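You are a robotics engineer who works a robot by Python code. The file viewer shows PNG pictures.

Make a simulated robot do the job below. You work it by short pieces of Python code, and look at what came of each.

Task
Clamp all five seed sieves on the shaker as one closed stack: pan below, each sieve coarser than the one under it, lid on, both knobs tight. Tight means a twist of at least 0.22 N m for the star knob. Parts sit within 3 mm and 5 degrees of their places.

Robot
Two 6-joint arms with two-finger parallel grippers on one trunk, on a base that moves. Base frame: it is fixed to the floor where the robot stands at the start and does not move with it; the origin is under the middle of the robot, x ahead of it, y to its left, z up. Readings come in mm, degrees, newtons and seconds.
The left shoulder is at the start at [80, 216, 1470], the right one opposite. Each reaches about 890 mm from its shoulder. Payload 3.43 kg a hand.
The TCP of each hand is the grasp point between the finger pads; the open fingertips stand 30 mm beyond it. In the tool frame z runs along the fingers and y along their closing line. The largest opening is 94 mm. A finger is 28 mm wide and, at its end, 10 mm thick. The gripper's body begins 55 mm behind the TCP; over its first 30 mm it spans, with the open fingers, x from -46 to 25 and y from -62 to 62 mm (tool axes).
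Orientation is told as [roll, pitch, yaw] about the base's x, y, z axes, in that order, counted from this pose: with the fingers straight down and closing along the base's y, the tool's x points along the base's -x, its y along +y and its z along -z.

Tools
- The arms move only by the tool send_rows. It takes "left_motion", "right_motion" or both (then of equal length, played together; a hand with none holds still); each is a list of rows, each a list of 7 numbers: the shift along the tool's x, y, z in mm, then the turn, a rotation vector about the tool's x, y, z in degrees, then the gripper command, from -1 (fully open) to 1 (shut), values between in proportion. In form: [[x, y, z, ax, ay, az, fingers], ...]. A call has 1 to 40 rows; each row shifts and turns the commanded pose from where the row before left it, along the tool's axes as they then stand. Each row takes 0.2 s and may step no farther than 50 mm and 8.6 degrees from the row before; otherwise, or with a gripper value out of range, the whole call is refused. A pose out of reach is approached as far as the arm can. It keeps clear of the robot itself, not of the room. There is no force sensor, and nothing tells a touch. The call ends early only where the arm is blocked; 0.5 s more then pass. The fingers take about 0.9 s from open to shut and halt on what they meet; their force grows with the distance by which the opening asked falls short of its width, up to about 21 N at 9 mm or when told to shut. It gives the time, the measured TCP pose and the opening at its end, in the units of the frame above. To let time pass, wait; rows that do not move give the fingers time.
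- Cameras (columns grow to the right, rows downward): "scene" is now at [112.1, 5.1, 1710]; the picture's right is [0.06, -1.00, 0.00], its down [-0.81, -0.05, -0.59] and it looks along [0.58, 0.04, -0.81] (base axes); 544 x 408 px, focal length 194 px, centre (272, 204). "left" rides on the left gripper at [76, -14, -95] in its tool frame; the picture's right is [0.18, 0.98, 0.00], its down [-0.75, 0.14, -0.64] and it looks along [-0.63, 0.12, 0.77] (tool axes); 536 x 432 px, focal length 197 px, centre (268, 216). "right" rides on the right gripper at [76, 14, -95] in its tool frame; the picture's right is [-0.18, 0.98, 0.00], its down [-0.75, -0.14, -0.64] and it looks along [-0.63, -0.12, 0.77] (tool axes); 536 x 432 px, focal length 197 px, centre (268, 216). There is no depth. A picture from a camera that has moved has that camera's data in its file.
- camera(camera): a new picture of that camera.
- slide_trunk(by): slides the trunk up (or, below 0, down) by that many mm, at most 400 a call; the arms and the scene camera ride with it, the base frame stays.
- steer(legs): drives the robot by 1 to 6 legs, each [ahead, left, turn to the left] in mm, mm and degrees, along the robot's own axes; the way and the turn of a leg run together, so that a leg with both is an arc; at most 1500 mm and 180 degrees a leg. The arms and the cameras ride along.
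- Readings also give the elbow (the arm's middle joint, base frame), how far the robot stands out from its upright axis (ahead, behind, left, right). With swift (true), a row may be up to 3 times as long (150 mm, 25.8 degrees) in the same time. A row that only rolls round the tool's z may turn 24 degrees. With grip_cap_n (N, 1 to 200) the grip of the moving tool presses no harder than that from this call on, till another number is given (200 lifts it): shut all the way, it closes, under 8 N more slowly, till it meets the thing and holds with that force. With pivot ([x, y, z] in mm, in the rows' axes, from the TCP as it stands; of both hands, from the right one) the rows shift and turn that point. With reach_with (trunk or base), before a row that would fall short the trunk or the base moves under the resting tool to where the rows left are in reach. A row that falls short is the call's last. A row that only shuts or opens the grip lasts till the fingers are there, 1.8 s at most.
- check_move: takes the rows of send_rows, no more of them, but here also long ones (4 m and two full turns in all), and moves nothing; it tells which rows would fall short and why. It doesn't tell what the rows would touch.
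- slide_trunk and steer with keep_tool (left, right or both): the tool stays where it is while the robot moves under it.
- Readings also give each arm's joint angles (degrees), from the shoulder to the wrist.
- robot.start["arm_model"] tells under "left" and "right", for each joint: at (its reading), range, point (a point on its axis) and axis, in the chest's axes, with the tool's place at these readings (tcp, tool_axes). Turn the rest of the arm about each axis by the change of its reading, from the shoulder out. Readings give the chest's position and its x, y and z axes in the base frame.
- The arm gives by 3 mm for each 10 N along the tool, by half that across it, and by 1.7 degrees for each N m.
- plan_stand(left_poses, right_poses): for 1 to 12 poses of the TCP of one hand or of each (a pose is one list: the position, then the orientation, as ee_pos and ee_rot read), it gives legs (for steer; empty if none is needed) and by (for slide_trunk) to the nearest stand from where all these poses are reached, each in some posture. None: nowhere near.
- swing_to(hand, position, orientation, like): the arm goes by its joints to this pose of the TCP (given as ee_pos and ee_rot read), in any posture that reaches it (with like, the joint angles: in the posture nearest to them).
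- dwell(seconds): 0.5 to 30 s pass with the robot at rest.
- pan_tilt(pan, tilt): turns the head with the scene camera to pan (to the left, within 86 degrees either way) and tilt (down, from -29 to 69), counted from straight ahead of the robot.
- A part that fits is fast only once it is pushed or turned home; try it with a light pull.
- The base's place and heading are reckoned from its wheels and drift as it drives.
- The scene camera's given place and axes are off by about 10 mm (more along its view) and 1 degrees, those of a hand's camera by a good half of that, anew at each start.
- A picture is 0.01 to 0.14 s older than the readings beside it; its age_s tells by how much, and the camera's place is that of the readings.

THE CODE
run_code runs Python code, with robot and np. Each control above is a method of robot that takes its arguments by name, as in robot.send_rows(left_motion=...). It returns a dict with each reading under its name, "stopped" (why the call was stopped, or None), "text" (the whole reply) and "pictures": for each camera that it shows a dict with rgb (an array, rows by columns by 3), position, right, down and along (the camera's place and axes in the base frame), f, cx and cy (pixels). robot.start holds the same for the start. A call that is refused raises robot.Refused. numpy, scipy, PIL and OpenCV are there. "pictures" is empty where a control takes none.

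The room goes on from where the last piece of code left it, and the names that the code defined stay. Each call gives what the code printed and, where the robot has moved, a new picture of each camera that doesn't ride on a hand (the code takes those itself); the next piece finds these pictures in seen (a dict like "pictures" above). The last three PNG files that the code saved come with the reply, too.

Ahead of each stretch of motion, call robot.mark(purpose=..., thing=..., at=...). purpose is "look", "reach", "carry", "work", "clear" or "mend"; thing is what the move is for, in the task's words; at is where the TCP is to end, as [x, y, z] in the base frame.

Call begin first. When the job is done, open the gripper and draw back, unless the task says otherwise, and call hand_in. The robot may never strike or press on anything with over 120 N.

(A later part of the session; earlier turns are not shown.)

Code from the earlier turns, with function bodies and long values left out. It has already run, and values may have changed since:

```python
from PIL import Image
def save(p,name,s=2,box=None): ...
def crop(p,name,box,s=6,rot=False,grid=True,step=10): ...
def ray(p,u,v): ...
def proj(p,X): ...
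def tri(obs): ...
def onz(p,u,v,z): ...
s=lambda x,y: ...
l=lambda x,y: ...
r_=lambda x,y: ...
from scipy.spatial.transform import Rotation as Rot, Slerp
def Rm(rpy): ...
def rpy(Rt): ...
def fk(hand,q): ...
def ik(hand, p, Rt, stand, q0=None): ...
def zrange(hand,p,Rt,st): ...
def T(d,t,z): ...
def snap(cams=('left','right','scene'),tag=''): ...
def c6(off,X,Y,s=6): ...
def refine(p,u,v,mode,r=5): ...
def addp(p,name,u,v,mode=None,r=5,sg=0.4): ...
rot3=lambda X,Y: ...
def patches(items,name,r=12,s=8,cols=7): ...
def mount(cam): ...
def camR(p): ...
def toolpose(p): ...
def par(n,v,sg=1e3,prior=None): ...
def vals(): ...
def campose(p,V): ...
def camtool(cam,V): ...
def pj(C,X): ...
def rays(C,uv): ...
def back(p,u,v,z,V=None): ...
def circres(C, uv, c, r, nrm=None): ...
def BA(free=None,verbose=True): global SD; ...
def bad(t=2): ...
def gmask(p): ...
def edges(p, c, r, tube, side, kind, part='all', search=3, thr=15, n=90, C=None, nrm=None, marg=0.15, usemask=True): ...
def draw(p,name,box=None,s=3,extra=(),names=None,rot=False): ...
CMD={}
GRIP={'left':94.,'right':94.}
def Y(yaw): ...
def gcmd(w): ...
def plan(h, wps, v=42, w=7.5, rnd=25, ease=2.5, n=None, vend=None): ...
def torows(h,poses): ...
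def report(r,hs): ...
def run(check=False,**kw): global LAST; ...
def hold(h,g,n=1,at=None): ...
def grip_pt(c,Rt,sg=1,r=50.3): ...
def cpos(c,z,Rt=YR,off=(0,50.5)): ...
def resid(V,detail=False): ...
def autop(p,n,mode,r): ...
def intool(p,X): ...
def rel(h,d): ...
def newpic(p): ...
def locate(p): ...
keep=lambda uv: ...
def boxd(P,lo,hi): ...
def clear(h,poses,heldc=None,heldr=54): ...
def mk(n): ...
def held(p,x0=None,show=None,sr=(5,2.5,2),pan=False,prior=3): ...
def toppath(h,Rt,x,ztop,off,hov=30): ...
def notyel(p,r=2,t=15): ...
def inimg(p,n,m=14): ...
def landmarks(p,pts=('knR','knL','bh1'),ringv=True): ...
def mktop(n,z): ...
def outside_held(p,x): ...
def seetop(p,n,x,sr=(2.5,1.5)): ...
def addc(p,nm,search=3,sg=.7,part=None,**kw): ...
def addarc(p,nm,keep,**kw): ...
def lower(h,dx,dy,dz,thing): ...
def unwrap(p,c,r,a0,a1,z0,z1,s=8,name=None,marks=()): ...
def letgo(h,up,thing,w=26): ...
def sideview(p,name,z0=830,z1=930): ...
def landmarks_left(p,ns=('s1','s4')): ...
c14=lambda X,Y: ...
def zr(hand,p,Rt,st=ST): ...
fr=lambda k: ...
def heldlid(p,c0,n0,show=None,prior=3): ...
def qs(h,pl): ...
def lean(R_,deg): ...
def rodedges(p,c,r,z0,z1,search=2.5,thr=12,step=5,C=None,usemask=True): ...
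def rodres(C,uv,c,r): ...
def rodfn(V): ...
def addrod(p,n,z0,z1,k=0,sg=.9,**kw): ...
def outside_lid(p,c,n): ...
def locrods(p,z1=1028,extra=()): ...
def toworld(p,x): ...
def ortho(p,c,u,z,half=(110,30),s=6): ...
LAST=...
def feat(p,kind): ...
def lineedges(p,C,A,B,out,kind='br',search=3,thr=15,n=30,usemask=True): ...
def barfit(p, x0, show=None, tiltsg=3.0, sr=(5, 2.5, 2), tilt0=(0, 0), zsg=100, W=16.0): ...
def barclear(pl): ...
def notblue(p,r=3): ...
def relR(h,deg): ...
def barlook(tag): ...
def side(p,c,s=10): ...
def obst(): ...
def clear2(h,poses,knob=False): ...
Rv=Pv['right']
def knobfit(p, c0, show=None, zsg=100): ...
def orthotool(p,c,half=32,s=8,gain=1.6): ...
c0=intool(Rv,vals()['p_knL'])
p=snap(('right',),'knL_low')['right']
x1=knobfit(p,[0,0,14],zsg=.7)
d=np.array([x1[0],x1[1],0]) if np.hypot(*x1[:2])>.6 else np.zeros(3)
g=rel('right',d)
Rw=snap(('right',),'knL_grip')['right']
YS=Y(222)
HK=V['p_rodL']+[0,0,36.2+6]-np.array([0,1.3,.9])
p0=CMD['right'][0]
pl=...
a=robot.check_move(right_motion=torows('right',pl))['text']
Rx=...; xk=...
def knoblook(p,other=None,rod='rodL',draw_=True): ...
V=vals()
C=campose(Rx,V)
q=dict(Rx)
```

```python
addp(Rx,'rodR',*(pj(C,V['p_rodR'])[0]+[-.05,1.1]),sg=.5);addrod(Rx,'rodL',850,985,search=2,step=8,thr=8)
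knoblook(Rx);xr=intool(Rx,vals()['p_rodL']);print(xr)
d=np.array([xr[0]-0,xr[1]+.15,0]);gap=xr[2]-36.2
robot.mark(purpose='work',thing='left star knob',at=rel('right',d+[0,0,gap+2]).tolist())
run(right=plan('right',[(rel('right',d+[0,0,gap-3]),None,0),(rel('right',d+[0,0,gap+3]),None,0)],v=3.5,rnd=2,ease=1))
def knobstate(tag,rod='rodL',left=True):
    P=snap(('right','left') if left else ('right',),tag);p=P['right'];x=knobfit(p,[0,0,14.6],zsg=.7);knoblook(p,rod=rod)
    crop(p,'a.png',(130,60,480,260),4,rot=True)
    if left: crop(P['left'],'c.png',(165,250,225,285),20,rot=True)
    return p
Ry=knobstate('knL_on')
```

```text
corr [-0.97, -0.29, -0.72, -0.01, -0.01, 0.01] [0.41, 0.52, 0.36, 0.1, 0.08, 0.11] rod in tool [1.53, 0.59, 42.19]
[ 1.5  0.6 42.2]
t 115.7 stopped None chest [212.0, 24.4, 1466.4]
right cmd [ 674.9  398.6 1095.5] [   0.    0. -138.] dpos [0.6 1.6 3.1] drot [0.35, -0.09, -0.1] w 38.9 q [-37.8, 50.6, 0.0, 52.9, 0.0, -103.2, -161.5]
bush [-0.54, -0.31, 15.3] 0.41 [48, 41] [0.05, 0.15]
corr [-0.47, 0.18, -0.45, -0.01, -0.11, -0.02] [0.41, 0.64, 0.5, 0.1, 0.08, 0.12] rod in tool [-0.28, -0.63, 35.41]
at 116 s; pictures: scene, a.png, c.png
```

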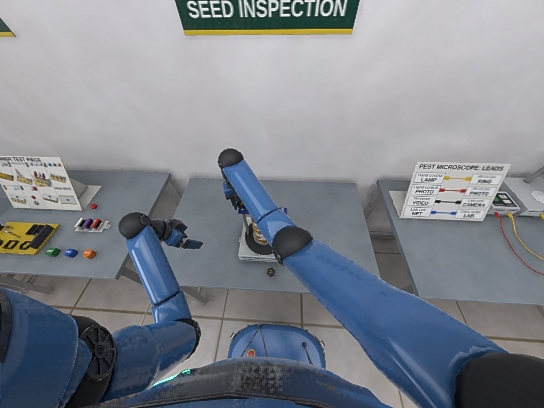

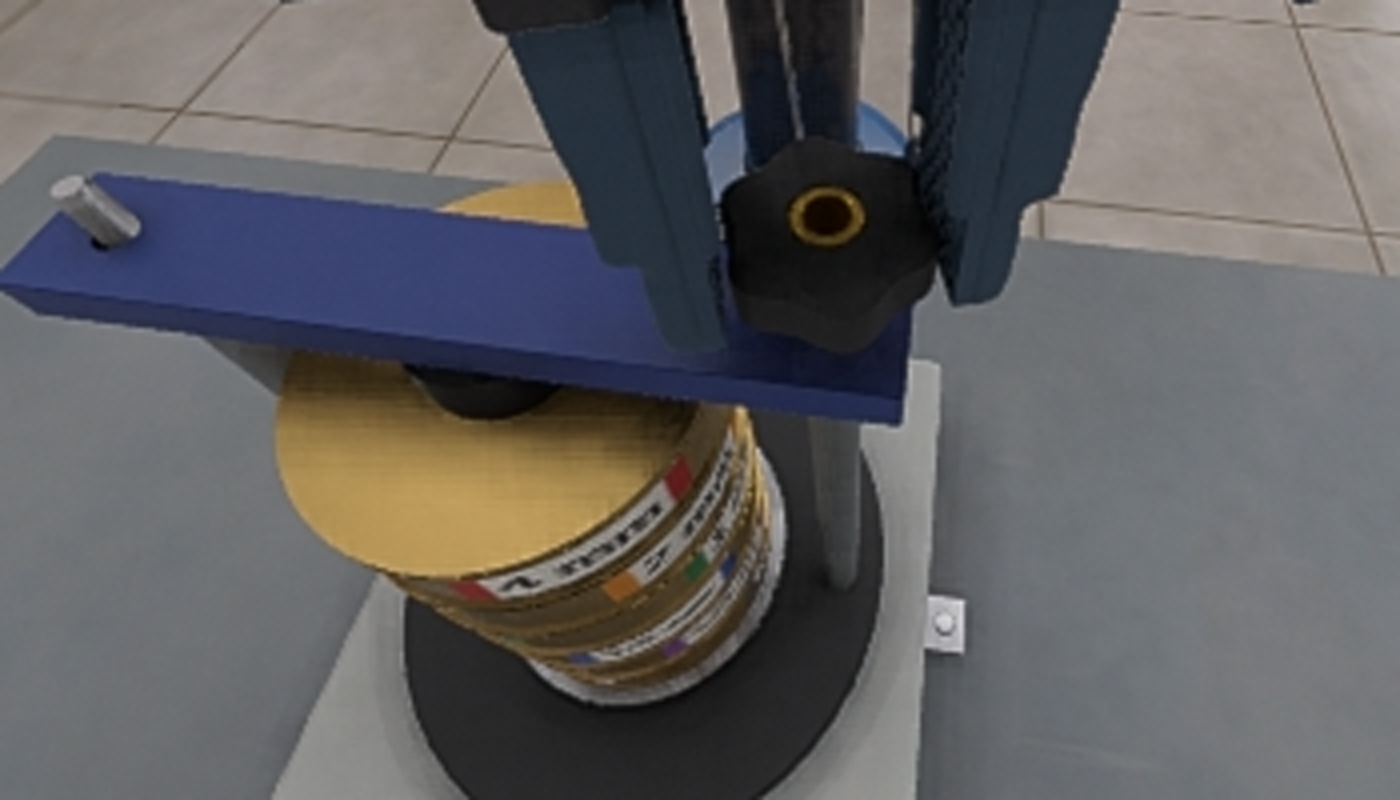

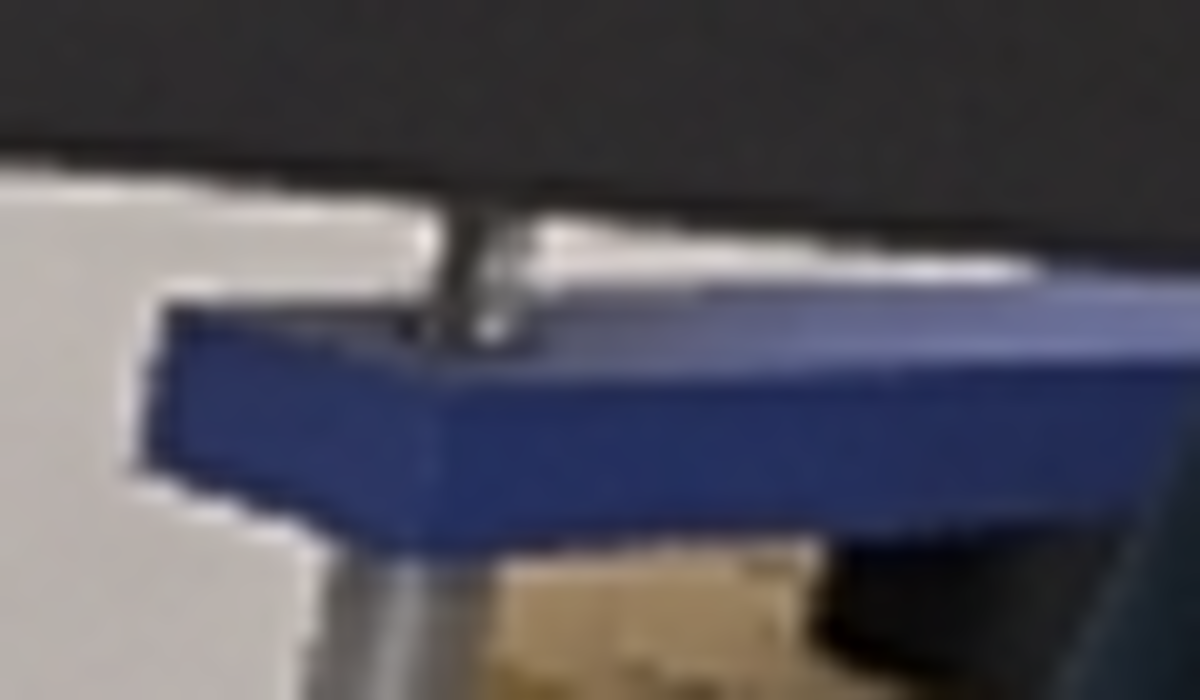

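```python
def twist(h,deg,feed=0,step=20,grip=0,ease=True,shift=(0,0)):
    p,R_=CMD[h];n=int(np.ceil(abs(deg)/step))+(1 if ease else 0);wt=np.ones(n)
    if ease and n>2: wt[0]=wt[-1]=.5
    t=np.cumsum(wt)/wt.sum();out=[]
    for k in t: out.append((p+R_@np.array([shift[0],shift[1],feed])*k,R_@Rot.from_rotvec([0,0,deg*k],degrees=True).as_matrix(),grip))
    return out
def lagz(): return round(float(Rot.from_matrix(CMD['right'][1].T@Rm(LAST['right_ee_rot'])).as_rotvec(degrees=True)[2]),2)
robot.mark(purpose='work',thing='left star knob',at=rel('right',[0,0,2]).tolist())
pl=twist('right',40,1,step=8.4,ease=False);c0=CMD['right'];CMD['right']=pl[-1][:2];pl+=twist('right',140,0,step=20,ease=False);CMD['right']=c0
run(right=pl);print('lag',lagz())
Rz=knobstate('knL_180')
Image.fromarray(orthotool(Rz,[0,0,17],s=10,gain=2.2)).save('b.png')
```

```text
t 118.5 stopped None chest [212.2, 27.2, 1466.4]
right cmd [ 674.9  398.6 1094.5] [ 0.  0. 42.] dpos [0.5 1.9 1.2] drot [0.22, 0.06, -0.3] w 38.9 q [-37.8, 50.6, 0.0, 52.5, 0.1, -102.9, 18.7]
lag 0.3
bush [0.02, -0.16, 14.52] 0.31 [48, 48] [0.1, 0.06]
corr [-0.12, 0.12, -0.29, 0.06, -0.06, 0.0] [0.51, 0.43, 0.35, 0.08, 0.09, 0.12] rod in tool [1.35, 0.35, 31.44]
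at 118 s; pictures: scene, a.png, c.png, b.png
```

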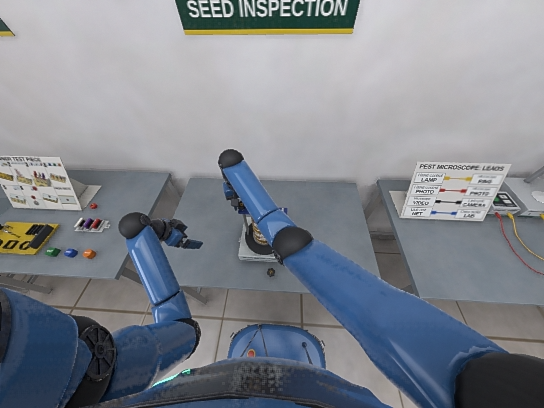

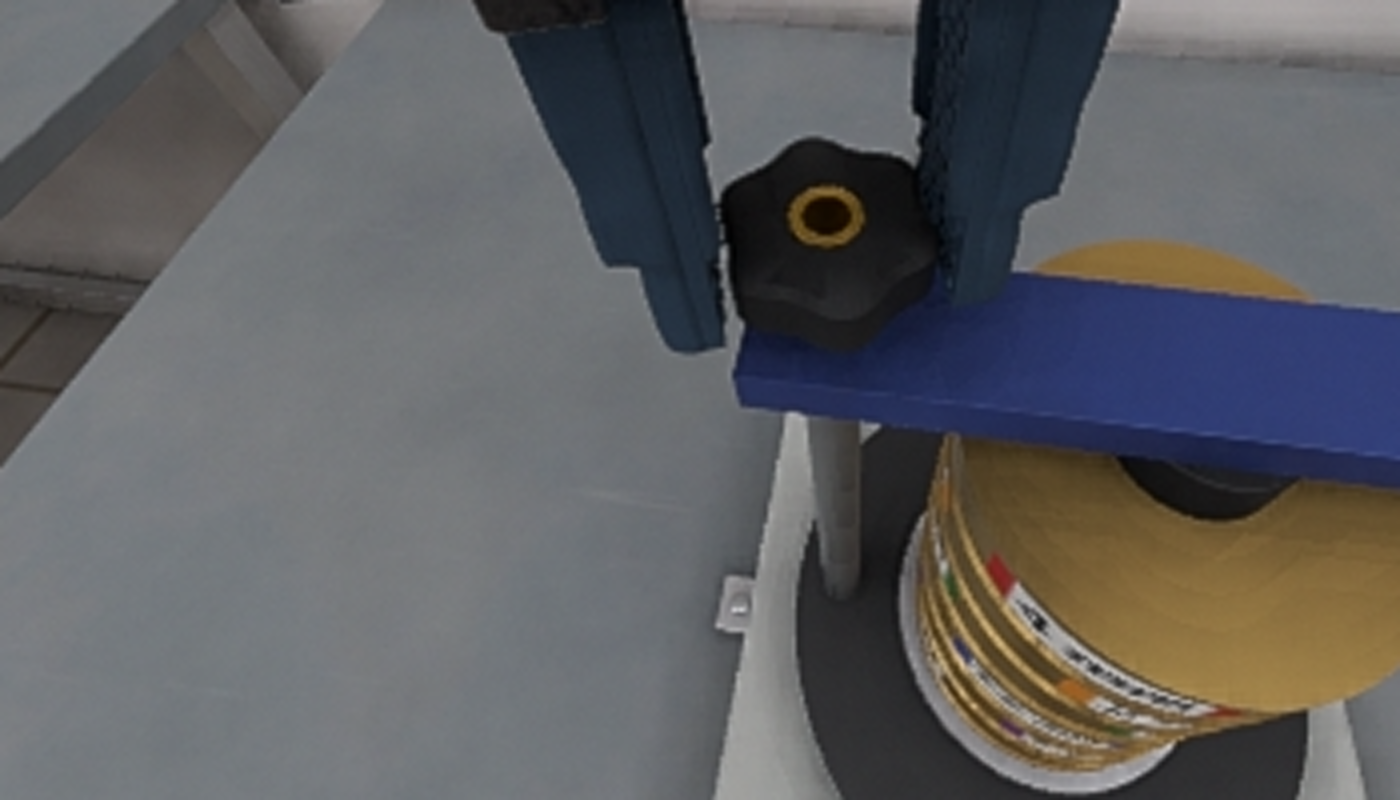

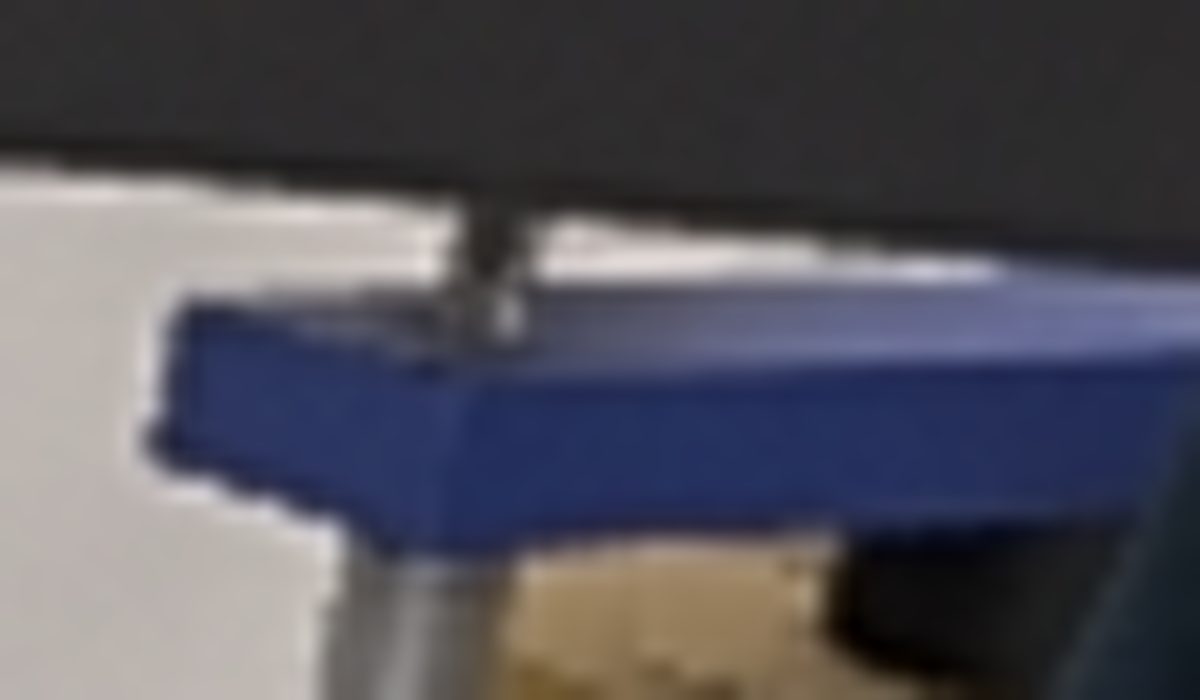

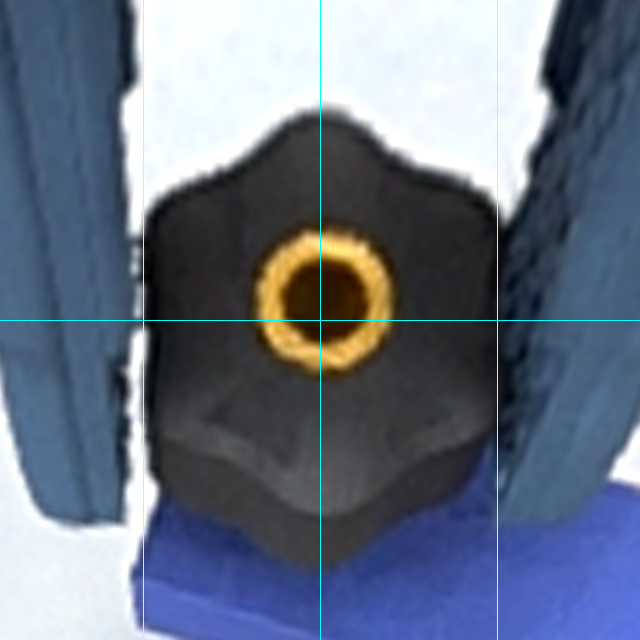

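```python
run(right=twist('right',144,4,step=20),swift=True);print('lag',lagz())
Ra=knobstate('knL_324')
Image.fromarray(orthotool(Ra,[0,0,17],s=10,gain=2.2)).save('b.png')
```

```text
t 120.6 stopped None chest [211.7, 26.7, 1466.4]
right cmd [ 674.9  398.6 1090.5] [   0.    0. -102.] dpos [-0.  -0.1  1.6] drot [0.06, 0.29, -0.0] w 38.9 q [-37.7, 50.3, 0.0, 52.5, 0.3, -102.7, 162.5]
lag 0.0
bush [-0.4, -0.33, 15.08] 0.45 [48, 48] [0.02, 0.19]
corr [-0.08, 0.57, 0.17, 0.03, -0.11, -0.0] [0.43, 0.62, 0.44, 0.1, 0.08, 0.11] rod in tool [1.41, -0.11, 28.67]
at 121 s; pictures: scene, a.png, c.png, b.png
```

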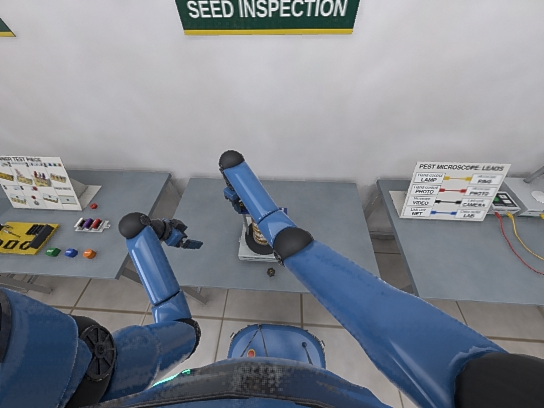

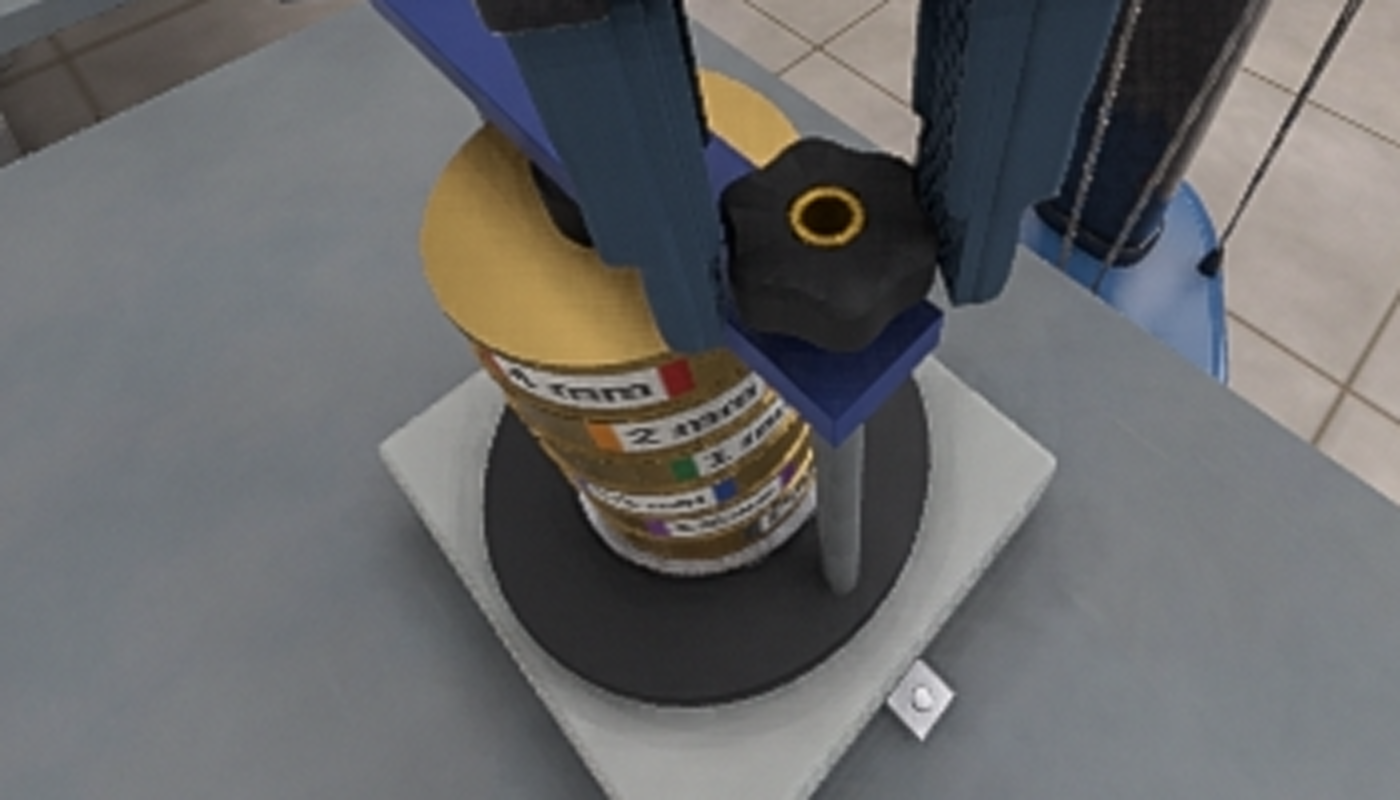

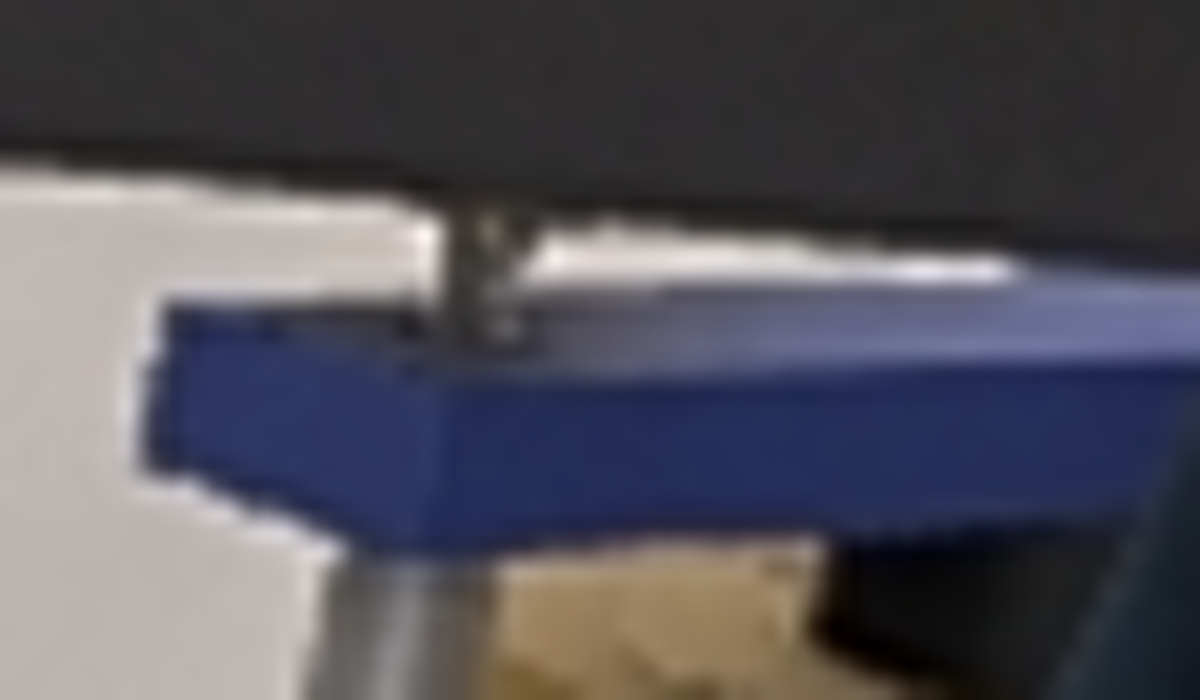

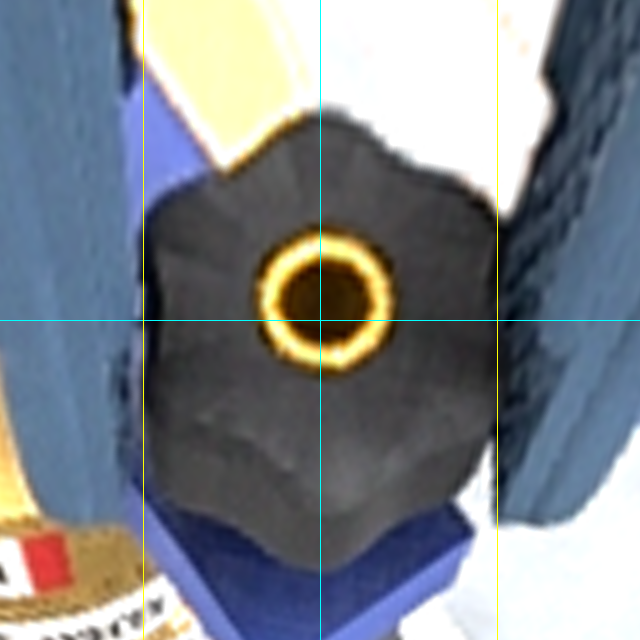

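```python
def regrip(h,deg,w=54,dz=0):
    p,R_=CMD[h];pl=[(p,R_,w)]+twist(h,-deg,dz,step=24,grip=w);return pl
run(right=regrip('right',324),swift=False)
Rb_=knobstate('knL_free',left=True)
Image.fromarray(orthotool(Rb_,[0,0,17],s=10,gain=2.2)).save('b.png')
```

```text
t 124.4 stopped None chest [212.2, 27.2, 1466.4]
right cmd [ 674.9  398.6 1090.5] [   0.    0. -138.] dpos [1.2 1.7 2.1] drot [0.07, -0.07, -0.0] w 53.7 q [-37.7, 50.6, 0.0, 51.8, 0.0, -102.2, -161.6]
bush [-2.64, -1.53, 17.69] 0.39 [48, 48] [-0.0, 0.08]
corr [-0.98, -0.75, 0.22, -0.06, -0.07, -0.02] [0.41, 0.64, 0.56, 0.1, 0.08, 0.12] rod in tool [-1.37, -0.96, 27.76]
at 124 s; pictures: scene, a.png, c.png, b.png
```

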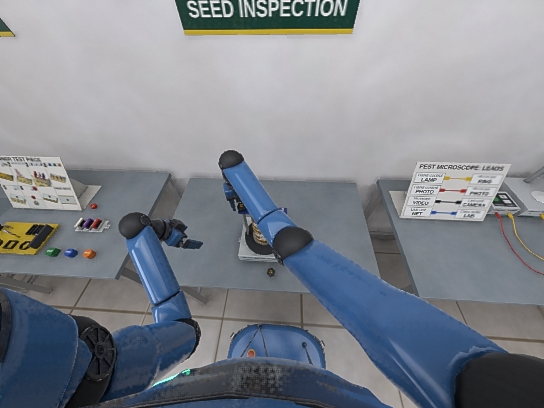

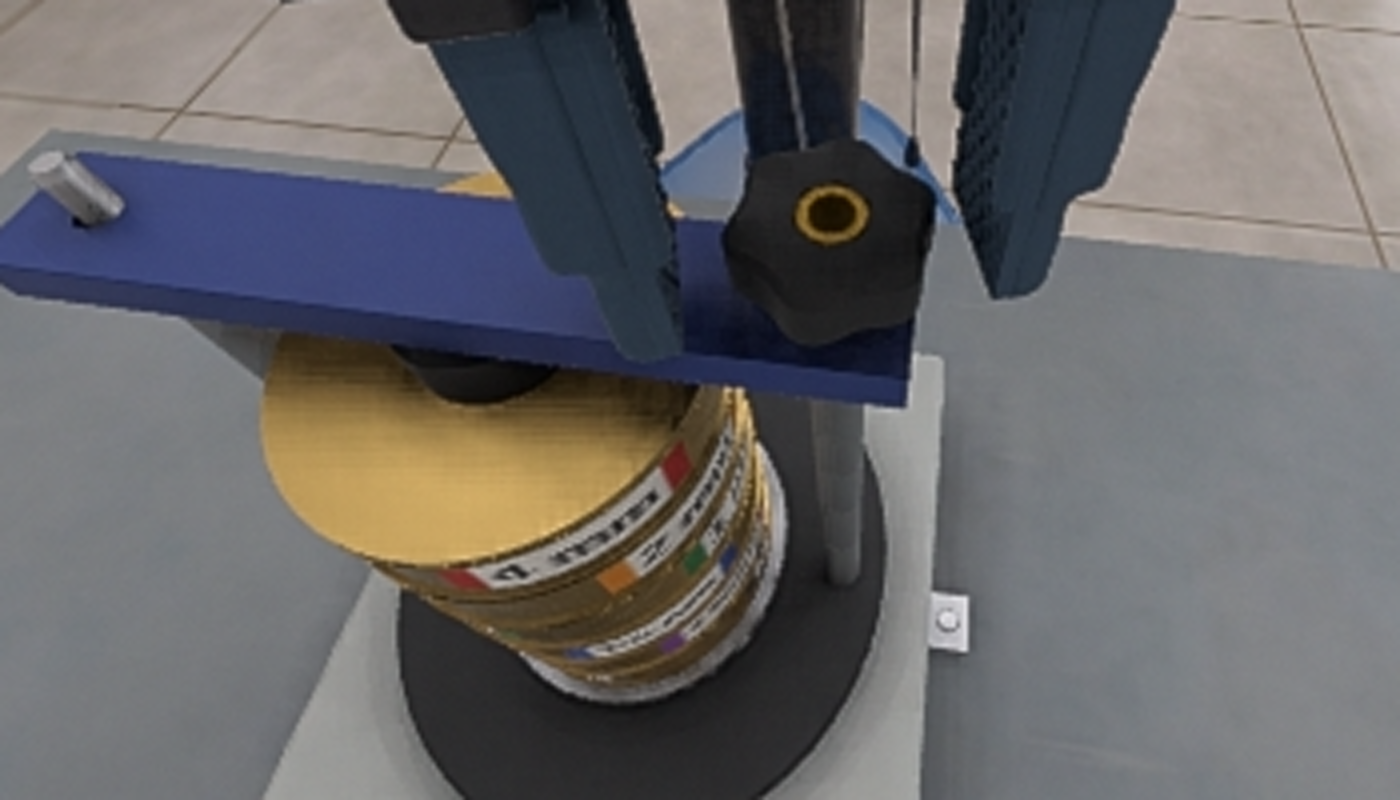

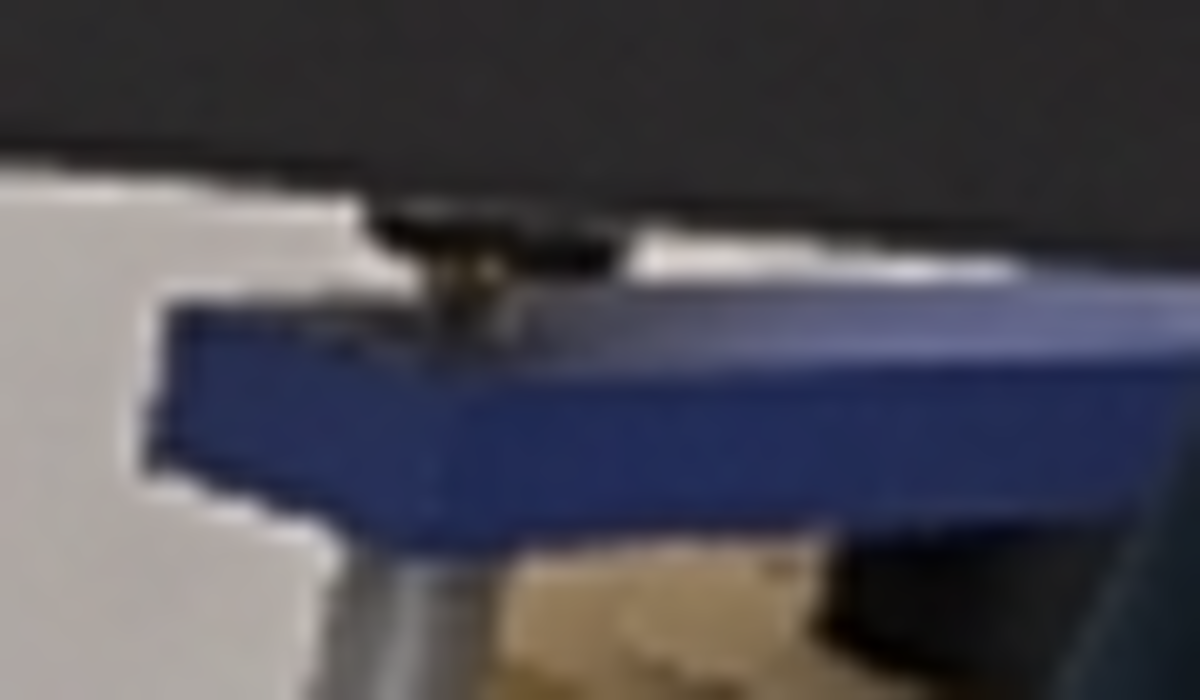

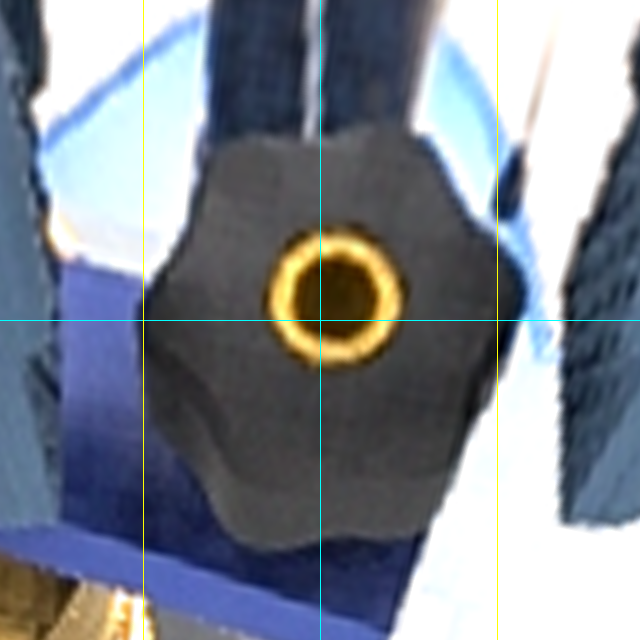

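```python
g=rel('right',[-1.7,-1.2,3]);Rg=CMD['right'][1]
run(right=[(g,Rg,54),(g,Rg,0)])
Rc_=knobstate('knL_regrip',left=False);im0=orthotool(Rc_,[0,0,17],s=10,gain=2.2)
g=rel('right',[0,0,1.5]);CM=CMD['right'];CMD['right']=(g,Rg);pl=[(g,Rg,0)]+twist('right',180,.7,step=20);CMD['right']=CM
run(right=pl,swift=True);print('lag',lagz())
Rd_=knobstate('knL_t2')
Image.fromarray(np.hstack([im0,orthotool(Rd_,[0,0,17],s=10,gain=2.2)])).save('b.png')
```

```text
t 125.8 stopped None chest [212.1, 26.9, 1466.4]
right cmd [ 672.8  398.4 1087.5] [   0.    0. -138.] dpos [1.3 1.9 0.8] drot [0.07, -0.07, -0.0] w 34.0 q [-37.9, 50.2, 0.0, 52.1, 0.0, -102.1, -161.3]
bush [-1.5, -0.29, 15.98] 0.33 [48, 27] [0.05, 0.06]
corr [-0.12, 0.04, 0.74, -0.03, -0.1, -0.0] [0.4, 0.63, 0.45, 0.1, 0.08, 0.12] rod in tool [1.39, 0.08, 24.95]
t 128.4 stopped None chest [213.5, 26.0, 1466.4]
right cmd [ 672.8  398.4 1085.3] [ 0.  0. 42.] dpos [0.7 0.7 3.4] drot [-0.14, 0.01, -0.3] w 34.0 q [-38.0, 50.4, 0.0, 51.5, -0.1, -102.0, 18.9]
lag 0.3
bush [-0.07, -0.08, 14.34] 0.31 [48, 48] [0.1, 0.07]
corr [0.14, -1.02, -0.39, 0.05, -0.09, -0.03] [0.5, 0.43, 0.35, 0.08, 0.09, 0.12] rod in tool [-0.31, -0.56, 24.54]
at 128 s; pictures: scene, a.png, c.png, b.png
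```

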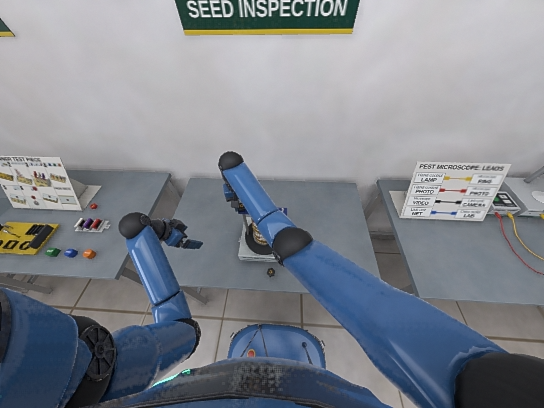

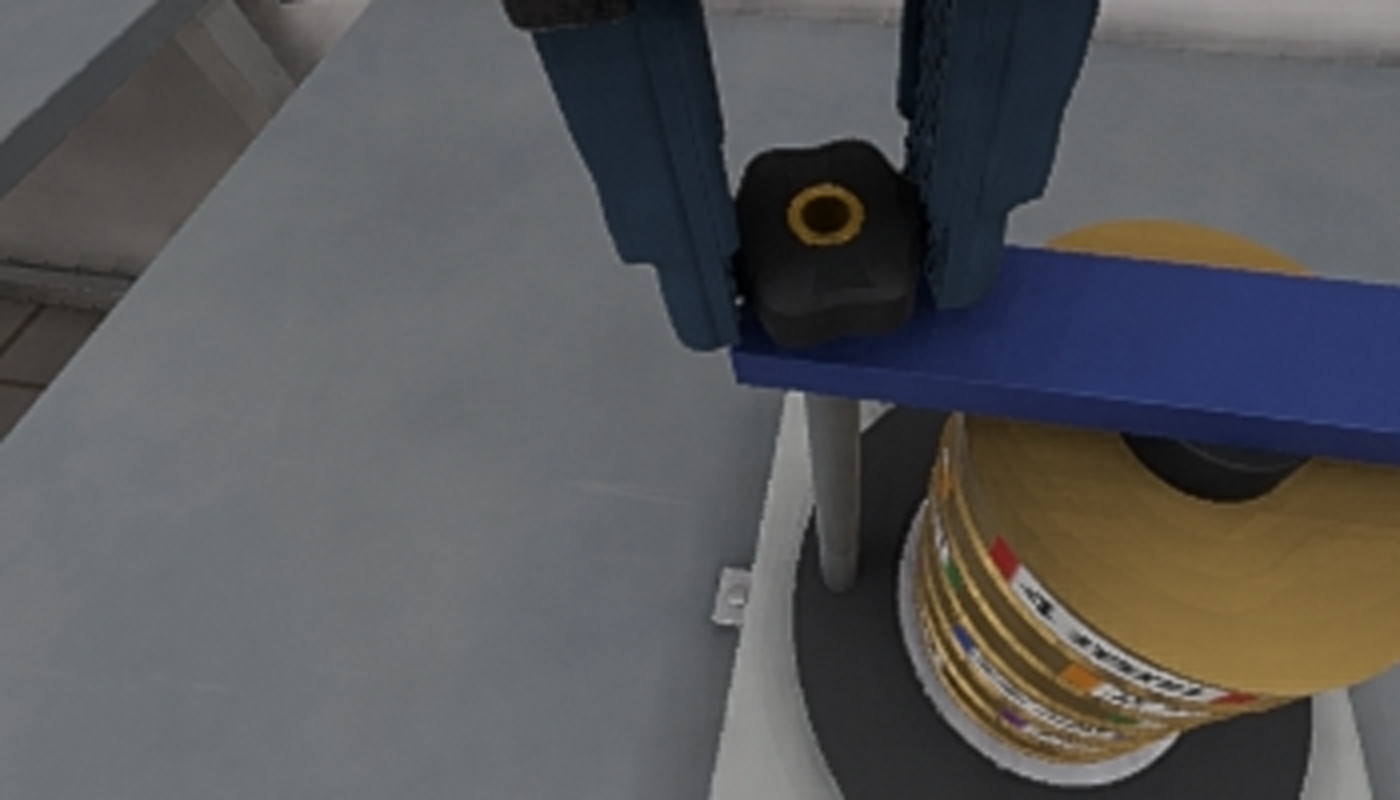

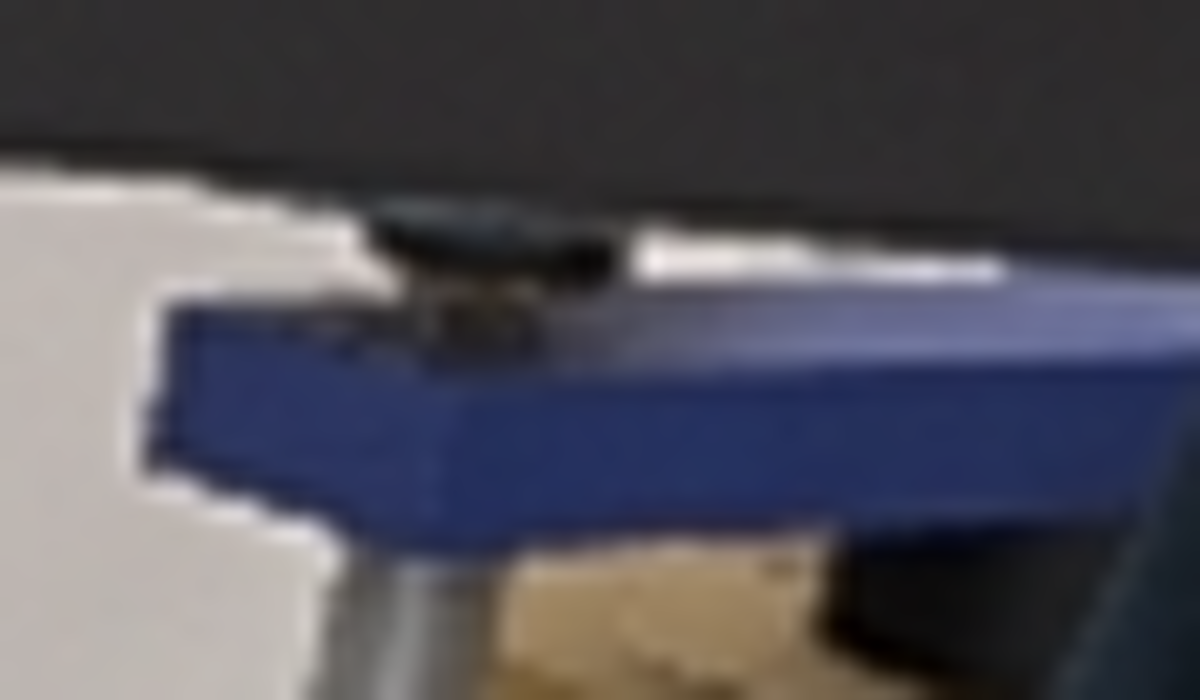

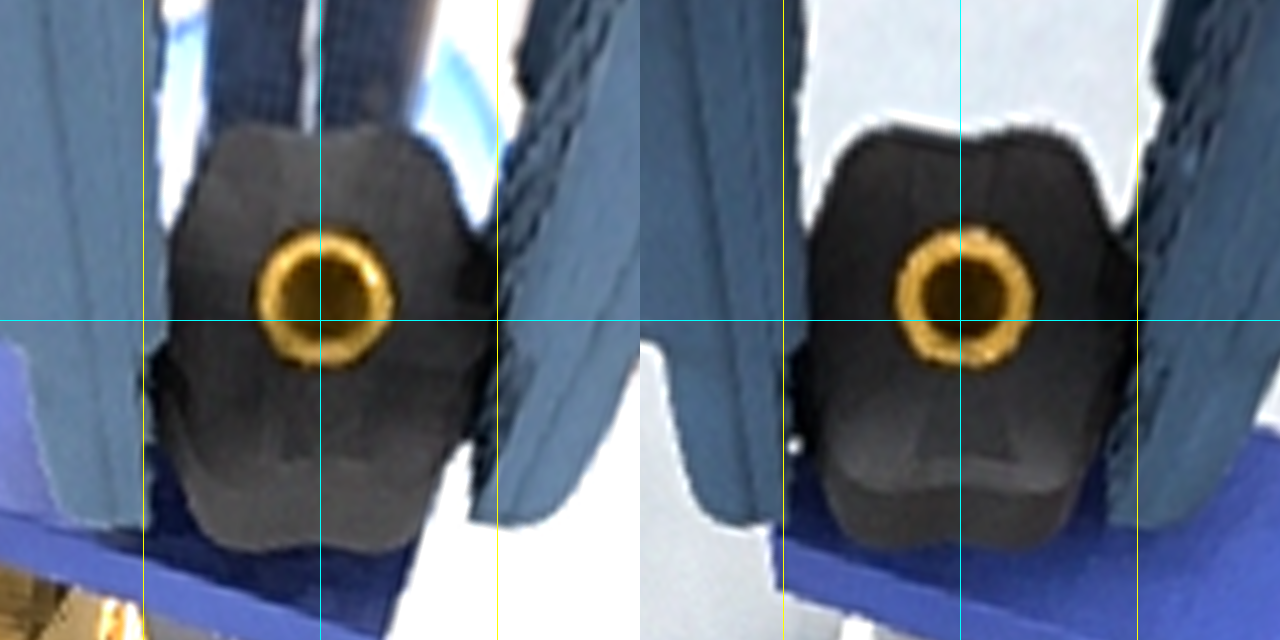

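```python
import inspect
print(CMD['right'][0], GRIP)
print(LAST['text'] if 'text' in LAST else LAST.keys())
knobstate('k0')
```

```text
[ 672.8  398.4 1085.3] {'left': np.float64(94.0), 'right': 0}
time_s: 128.4
left_ee_pos: [477.3, 518.8, 1051.4]
left_ee_rot: [-0.3, -24.7, -14.8]
left_width: 93.9
left_joint angles: [33.4, 2.4, 0.0, 118.6, 25.1, -110.8, -59.8]
left_elbow: [230.1, 298.6, 1104.7]
right_ee_pos: [673.5, 399.1, 1088.7]
right_ee_rot: [-0.1, 0.1, 41.7]
right_width: 34.0
right_joint angles: [-38.0, 50.4, 0.0, 51.5, -0.1, -102.0, 18.9]
right_elbow: [517.2, 120.5, 1260.9]
right joints allow a turn about the tool's z of: [150.0, -190.0]
trunk travel left (down, up): [-798.0, 42.0]
robot x, y, heading: [209.8, 24.5, 22.6]
stands out: [623.0, 402.0, 463.0, 351.0]
chest position: [213.5, 26.0, 1466.4]
chest axes: [[0.9223, 0.3865, -0.0003], [-0.3865, 0.9223, 0.0], [0.0003, 0.0001, 1.0]]
head pan, tilt: [3.5, 54.1]
bush [-0.06, -0.08, 14.34] 0.31 [48, 48] [0.1, 0.06]
corr [0.21, -1.03, -0.45, 0.04, -0.09, -0.03] [0.5, 0.43, 0.34, 0.08, 0.09, 0.12] rod in tool [-0.29, -0.49, 24.48]
at 128 s; pictures: a.png, c.png
```

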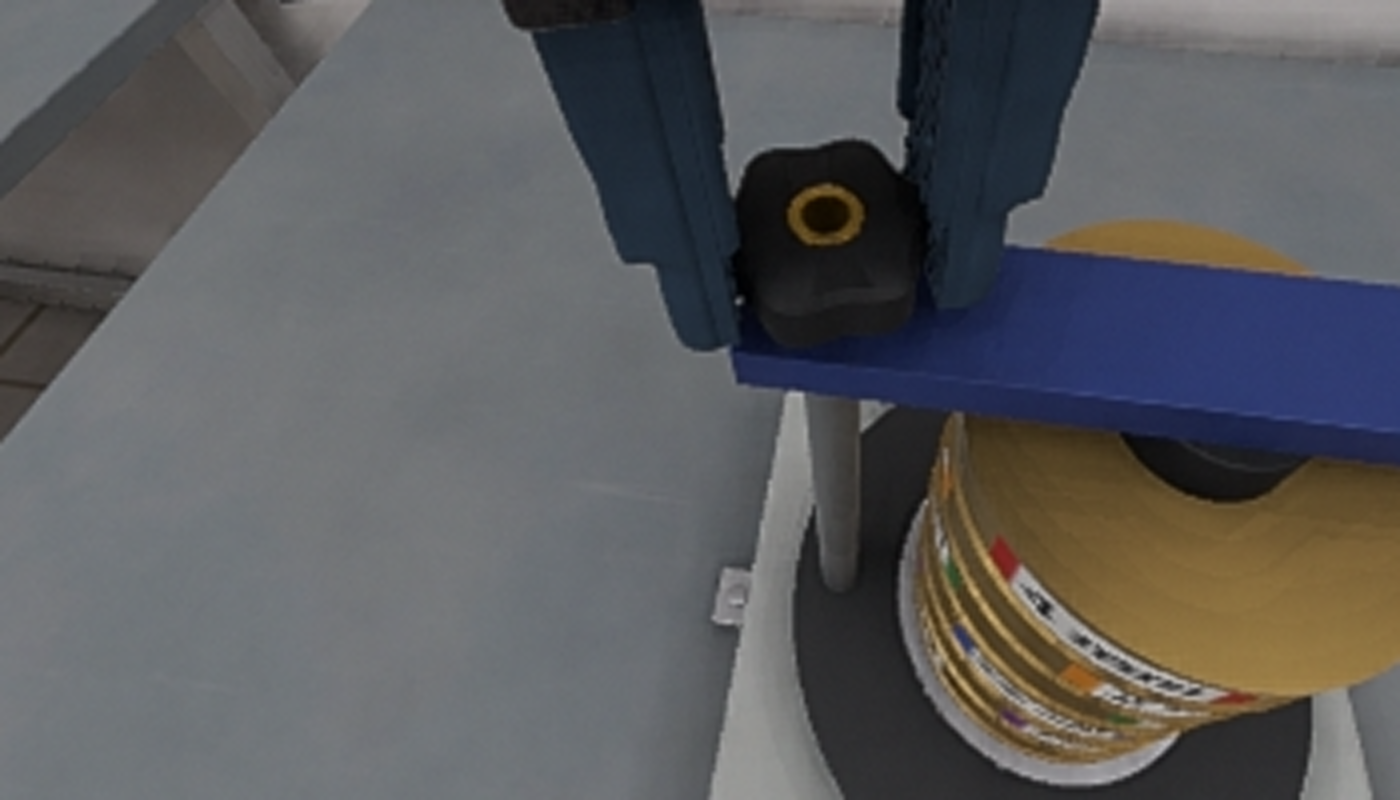

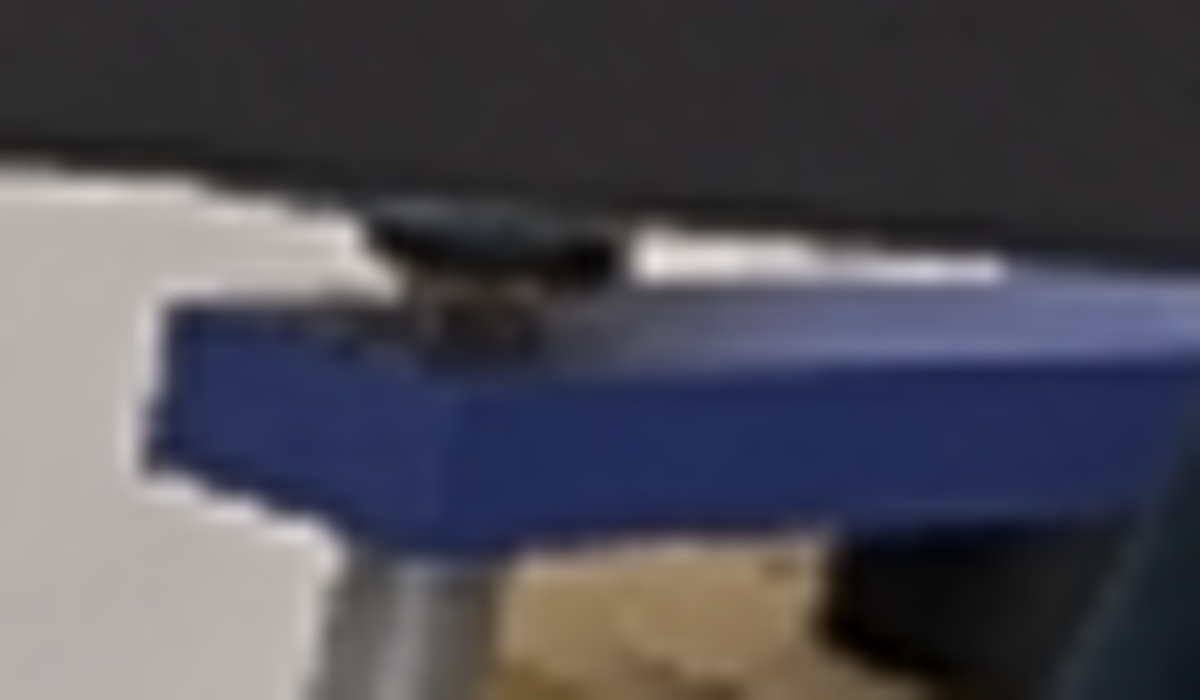

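```python
robot.mark(purpose='work',thing='left star knob',at=[672.8,398.4,1085])
pl=twist('right',144,0.3,step=20)
run(right=pl,swift=True)
print(lagz(),LAST['right_joint angles'],LAST['right_width'])
p=knobstate('k1')
```

```text
t 130.5 stopped None chest [212.9, 24.2, 1467.0]
right cmd [ 672.8  398.4 1085. ] [   0.    0. -102.] dpos [0.5 0.2 3.2] drot [0.0, -0.0, -0.1] w 34.0 q [-37.9, 50.4, 0.0, 51.4, 0.0, -101.8, 162.8]
0.1 [-37.9, 50.4, 0.0, 51.4, 0.0, -101.8, 162.8] 34.0
bush [-1.01, -0.25, 15.52] 0.41 [48, 48] [0.02, 0.13]
corr [-0.53, -0.44, 0.01, -0.02, -0.11, -0.02] [0.42, 0.6, 0.42, 0.1, 0.08, 0.11] rod in tool [0.48, 0.6, 23.97]
at 130 s; pictures: scene, a.png, c.png
```

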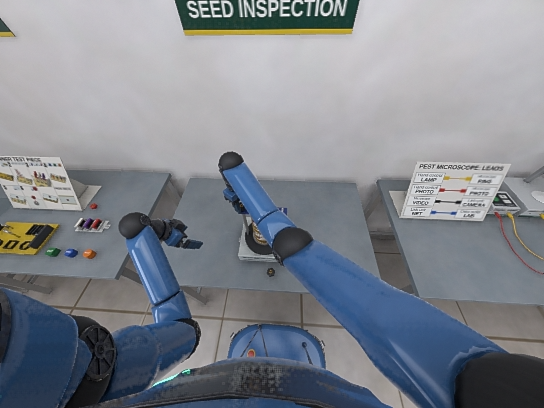

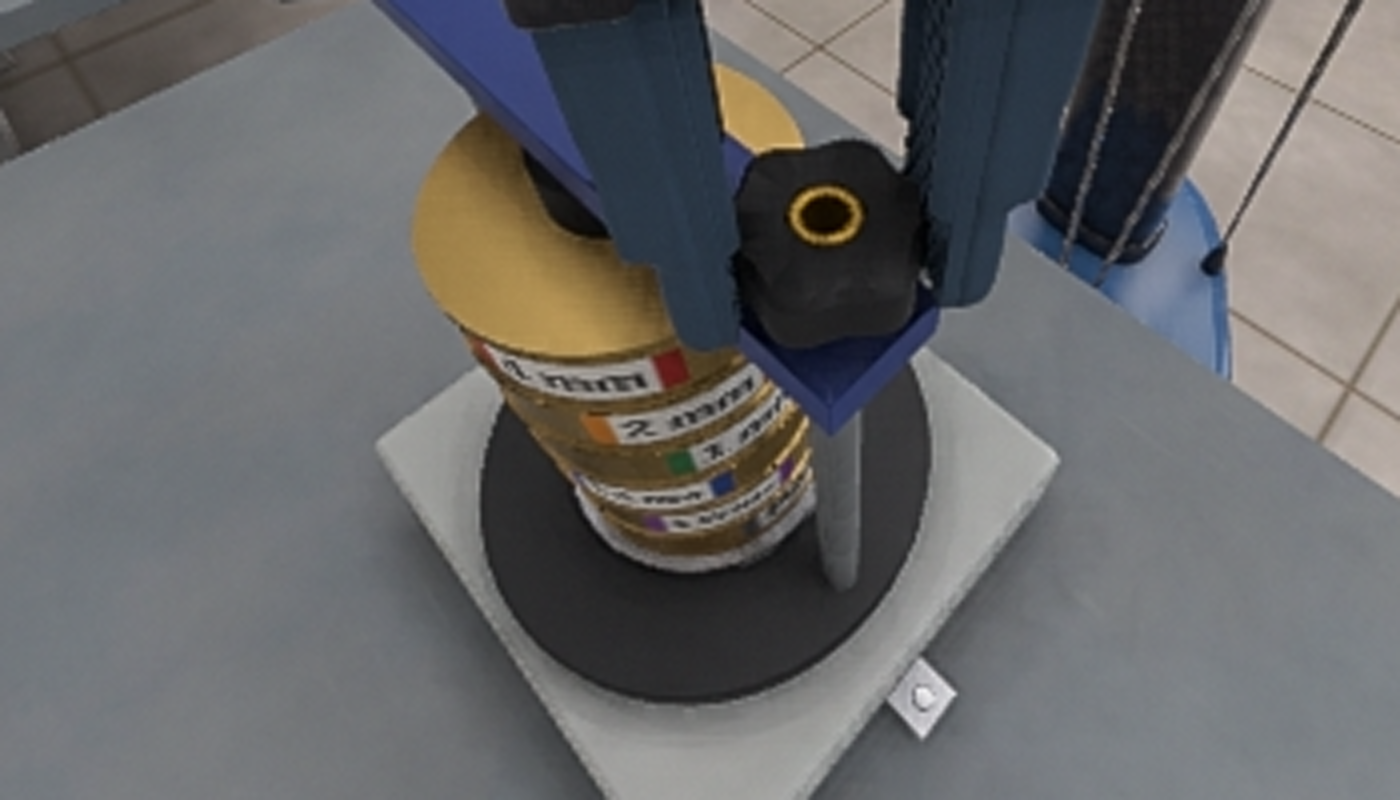

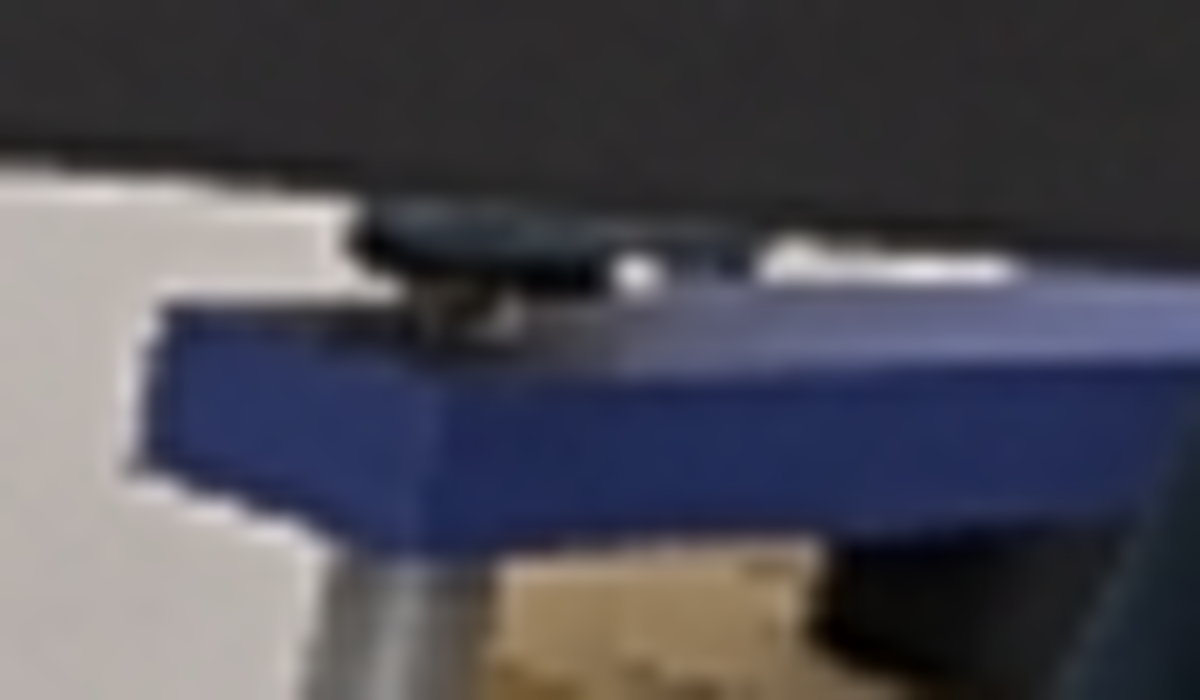

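```python
def stroke(h,back,fwd,feed,dz=0,w=54,step=22):
    c0,g0=CMD[h],GRIP[h]
    pl=regrip(h,back,w=w,dz=dz);pl.append((pl[-1][0],pl[-1][1],0))
    CMD[h]=(pl[-1][0],pl[-1][1]);pl+=twist(h,fwd,feed,step=step);CMD[h]=c0
    return pl
pl=stroke('right',330,330,1.2,dz=-1.0)
print(len(pl))
print(robot.check_move(right_motion=torows('right',pl))['text'])
```

```text
33
every row is in reach
at 130 s; pictures: scene
```

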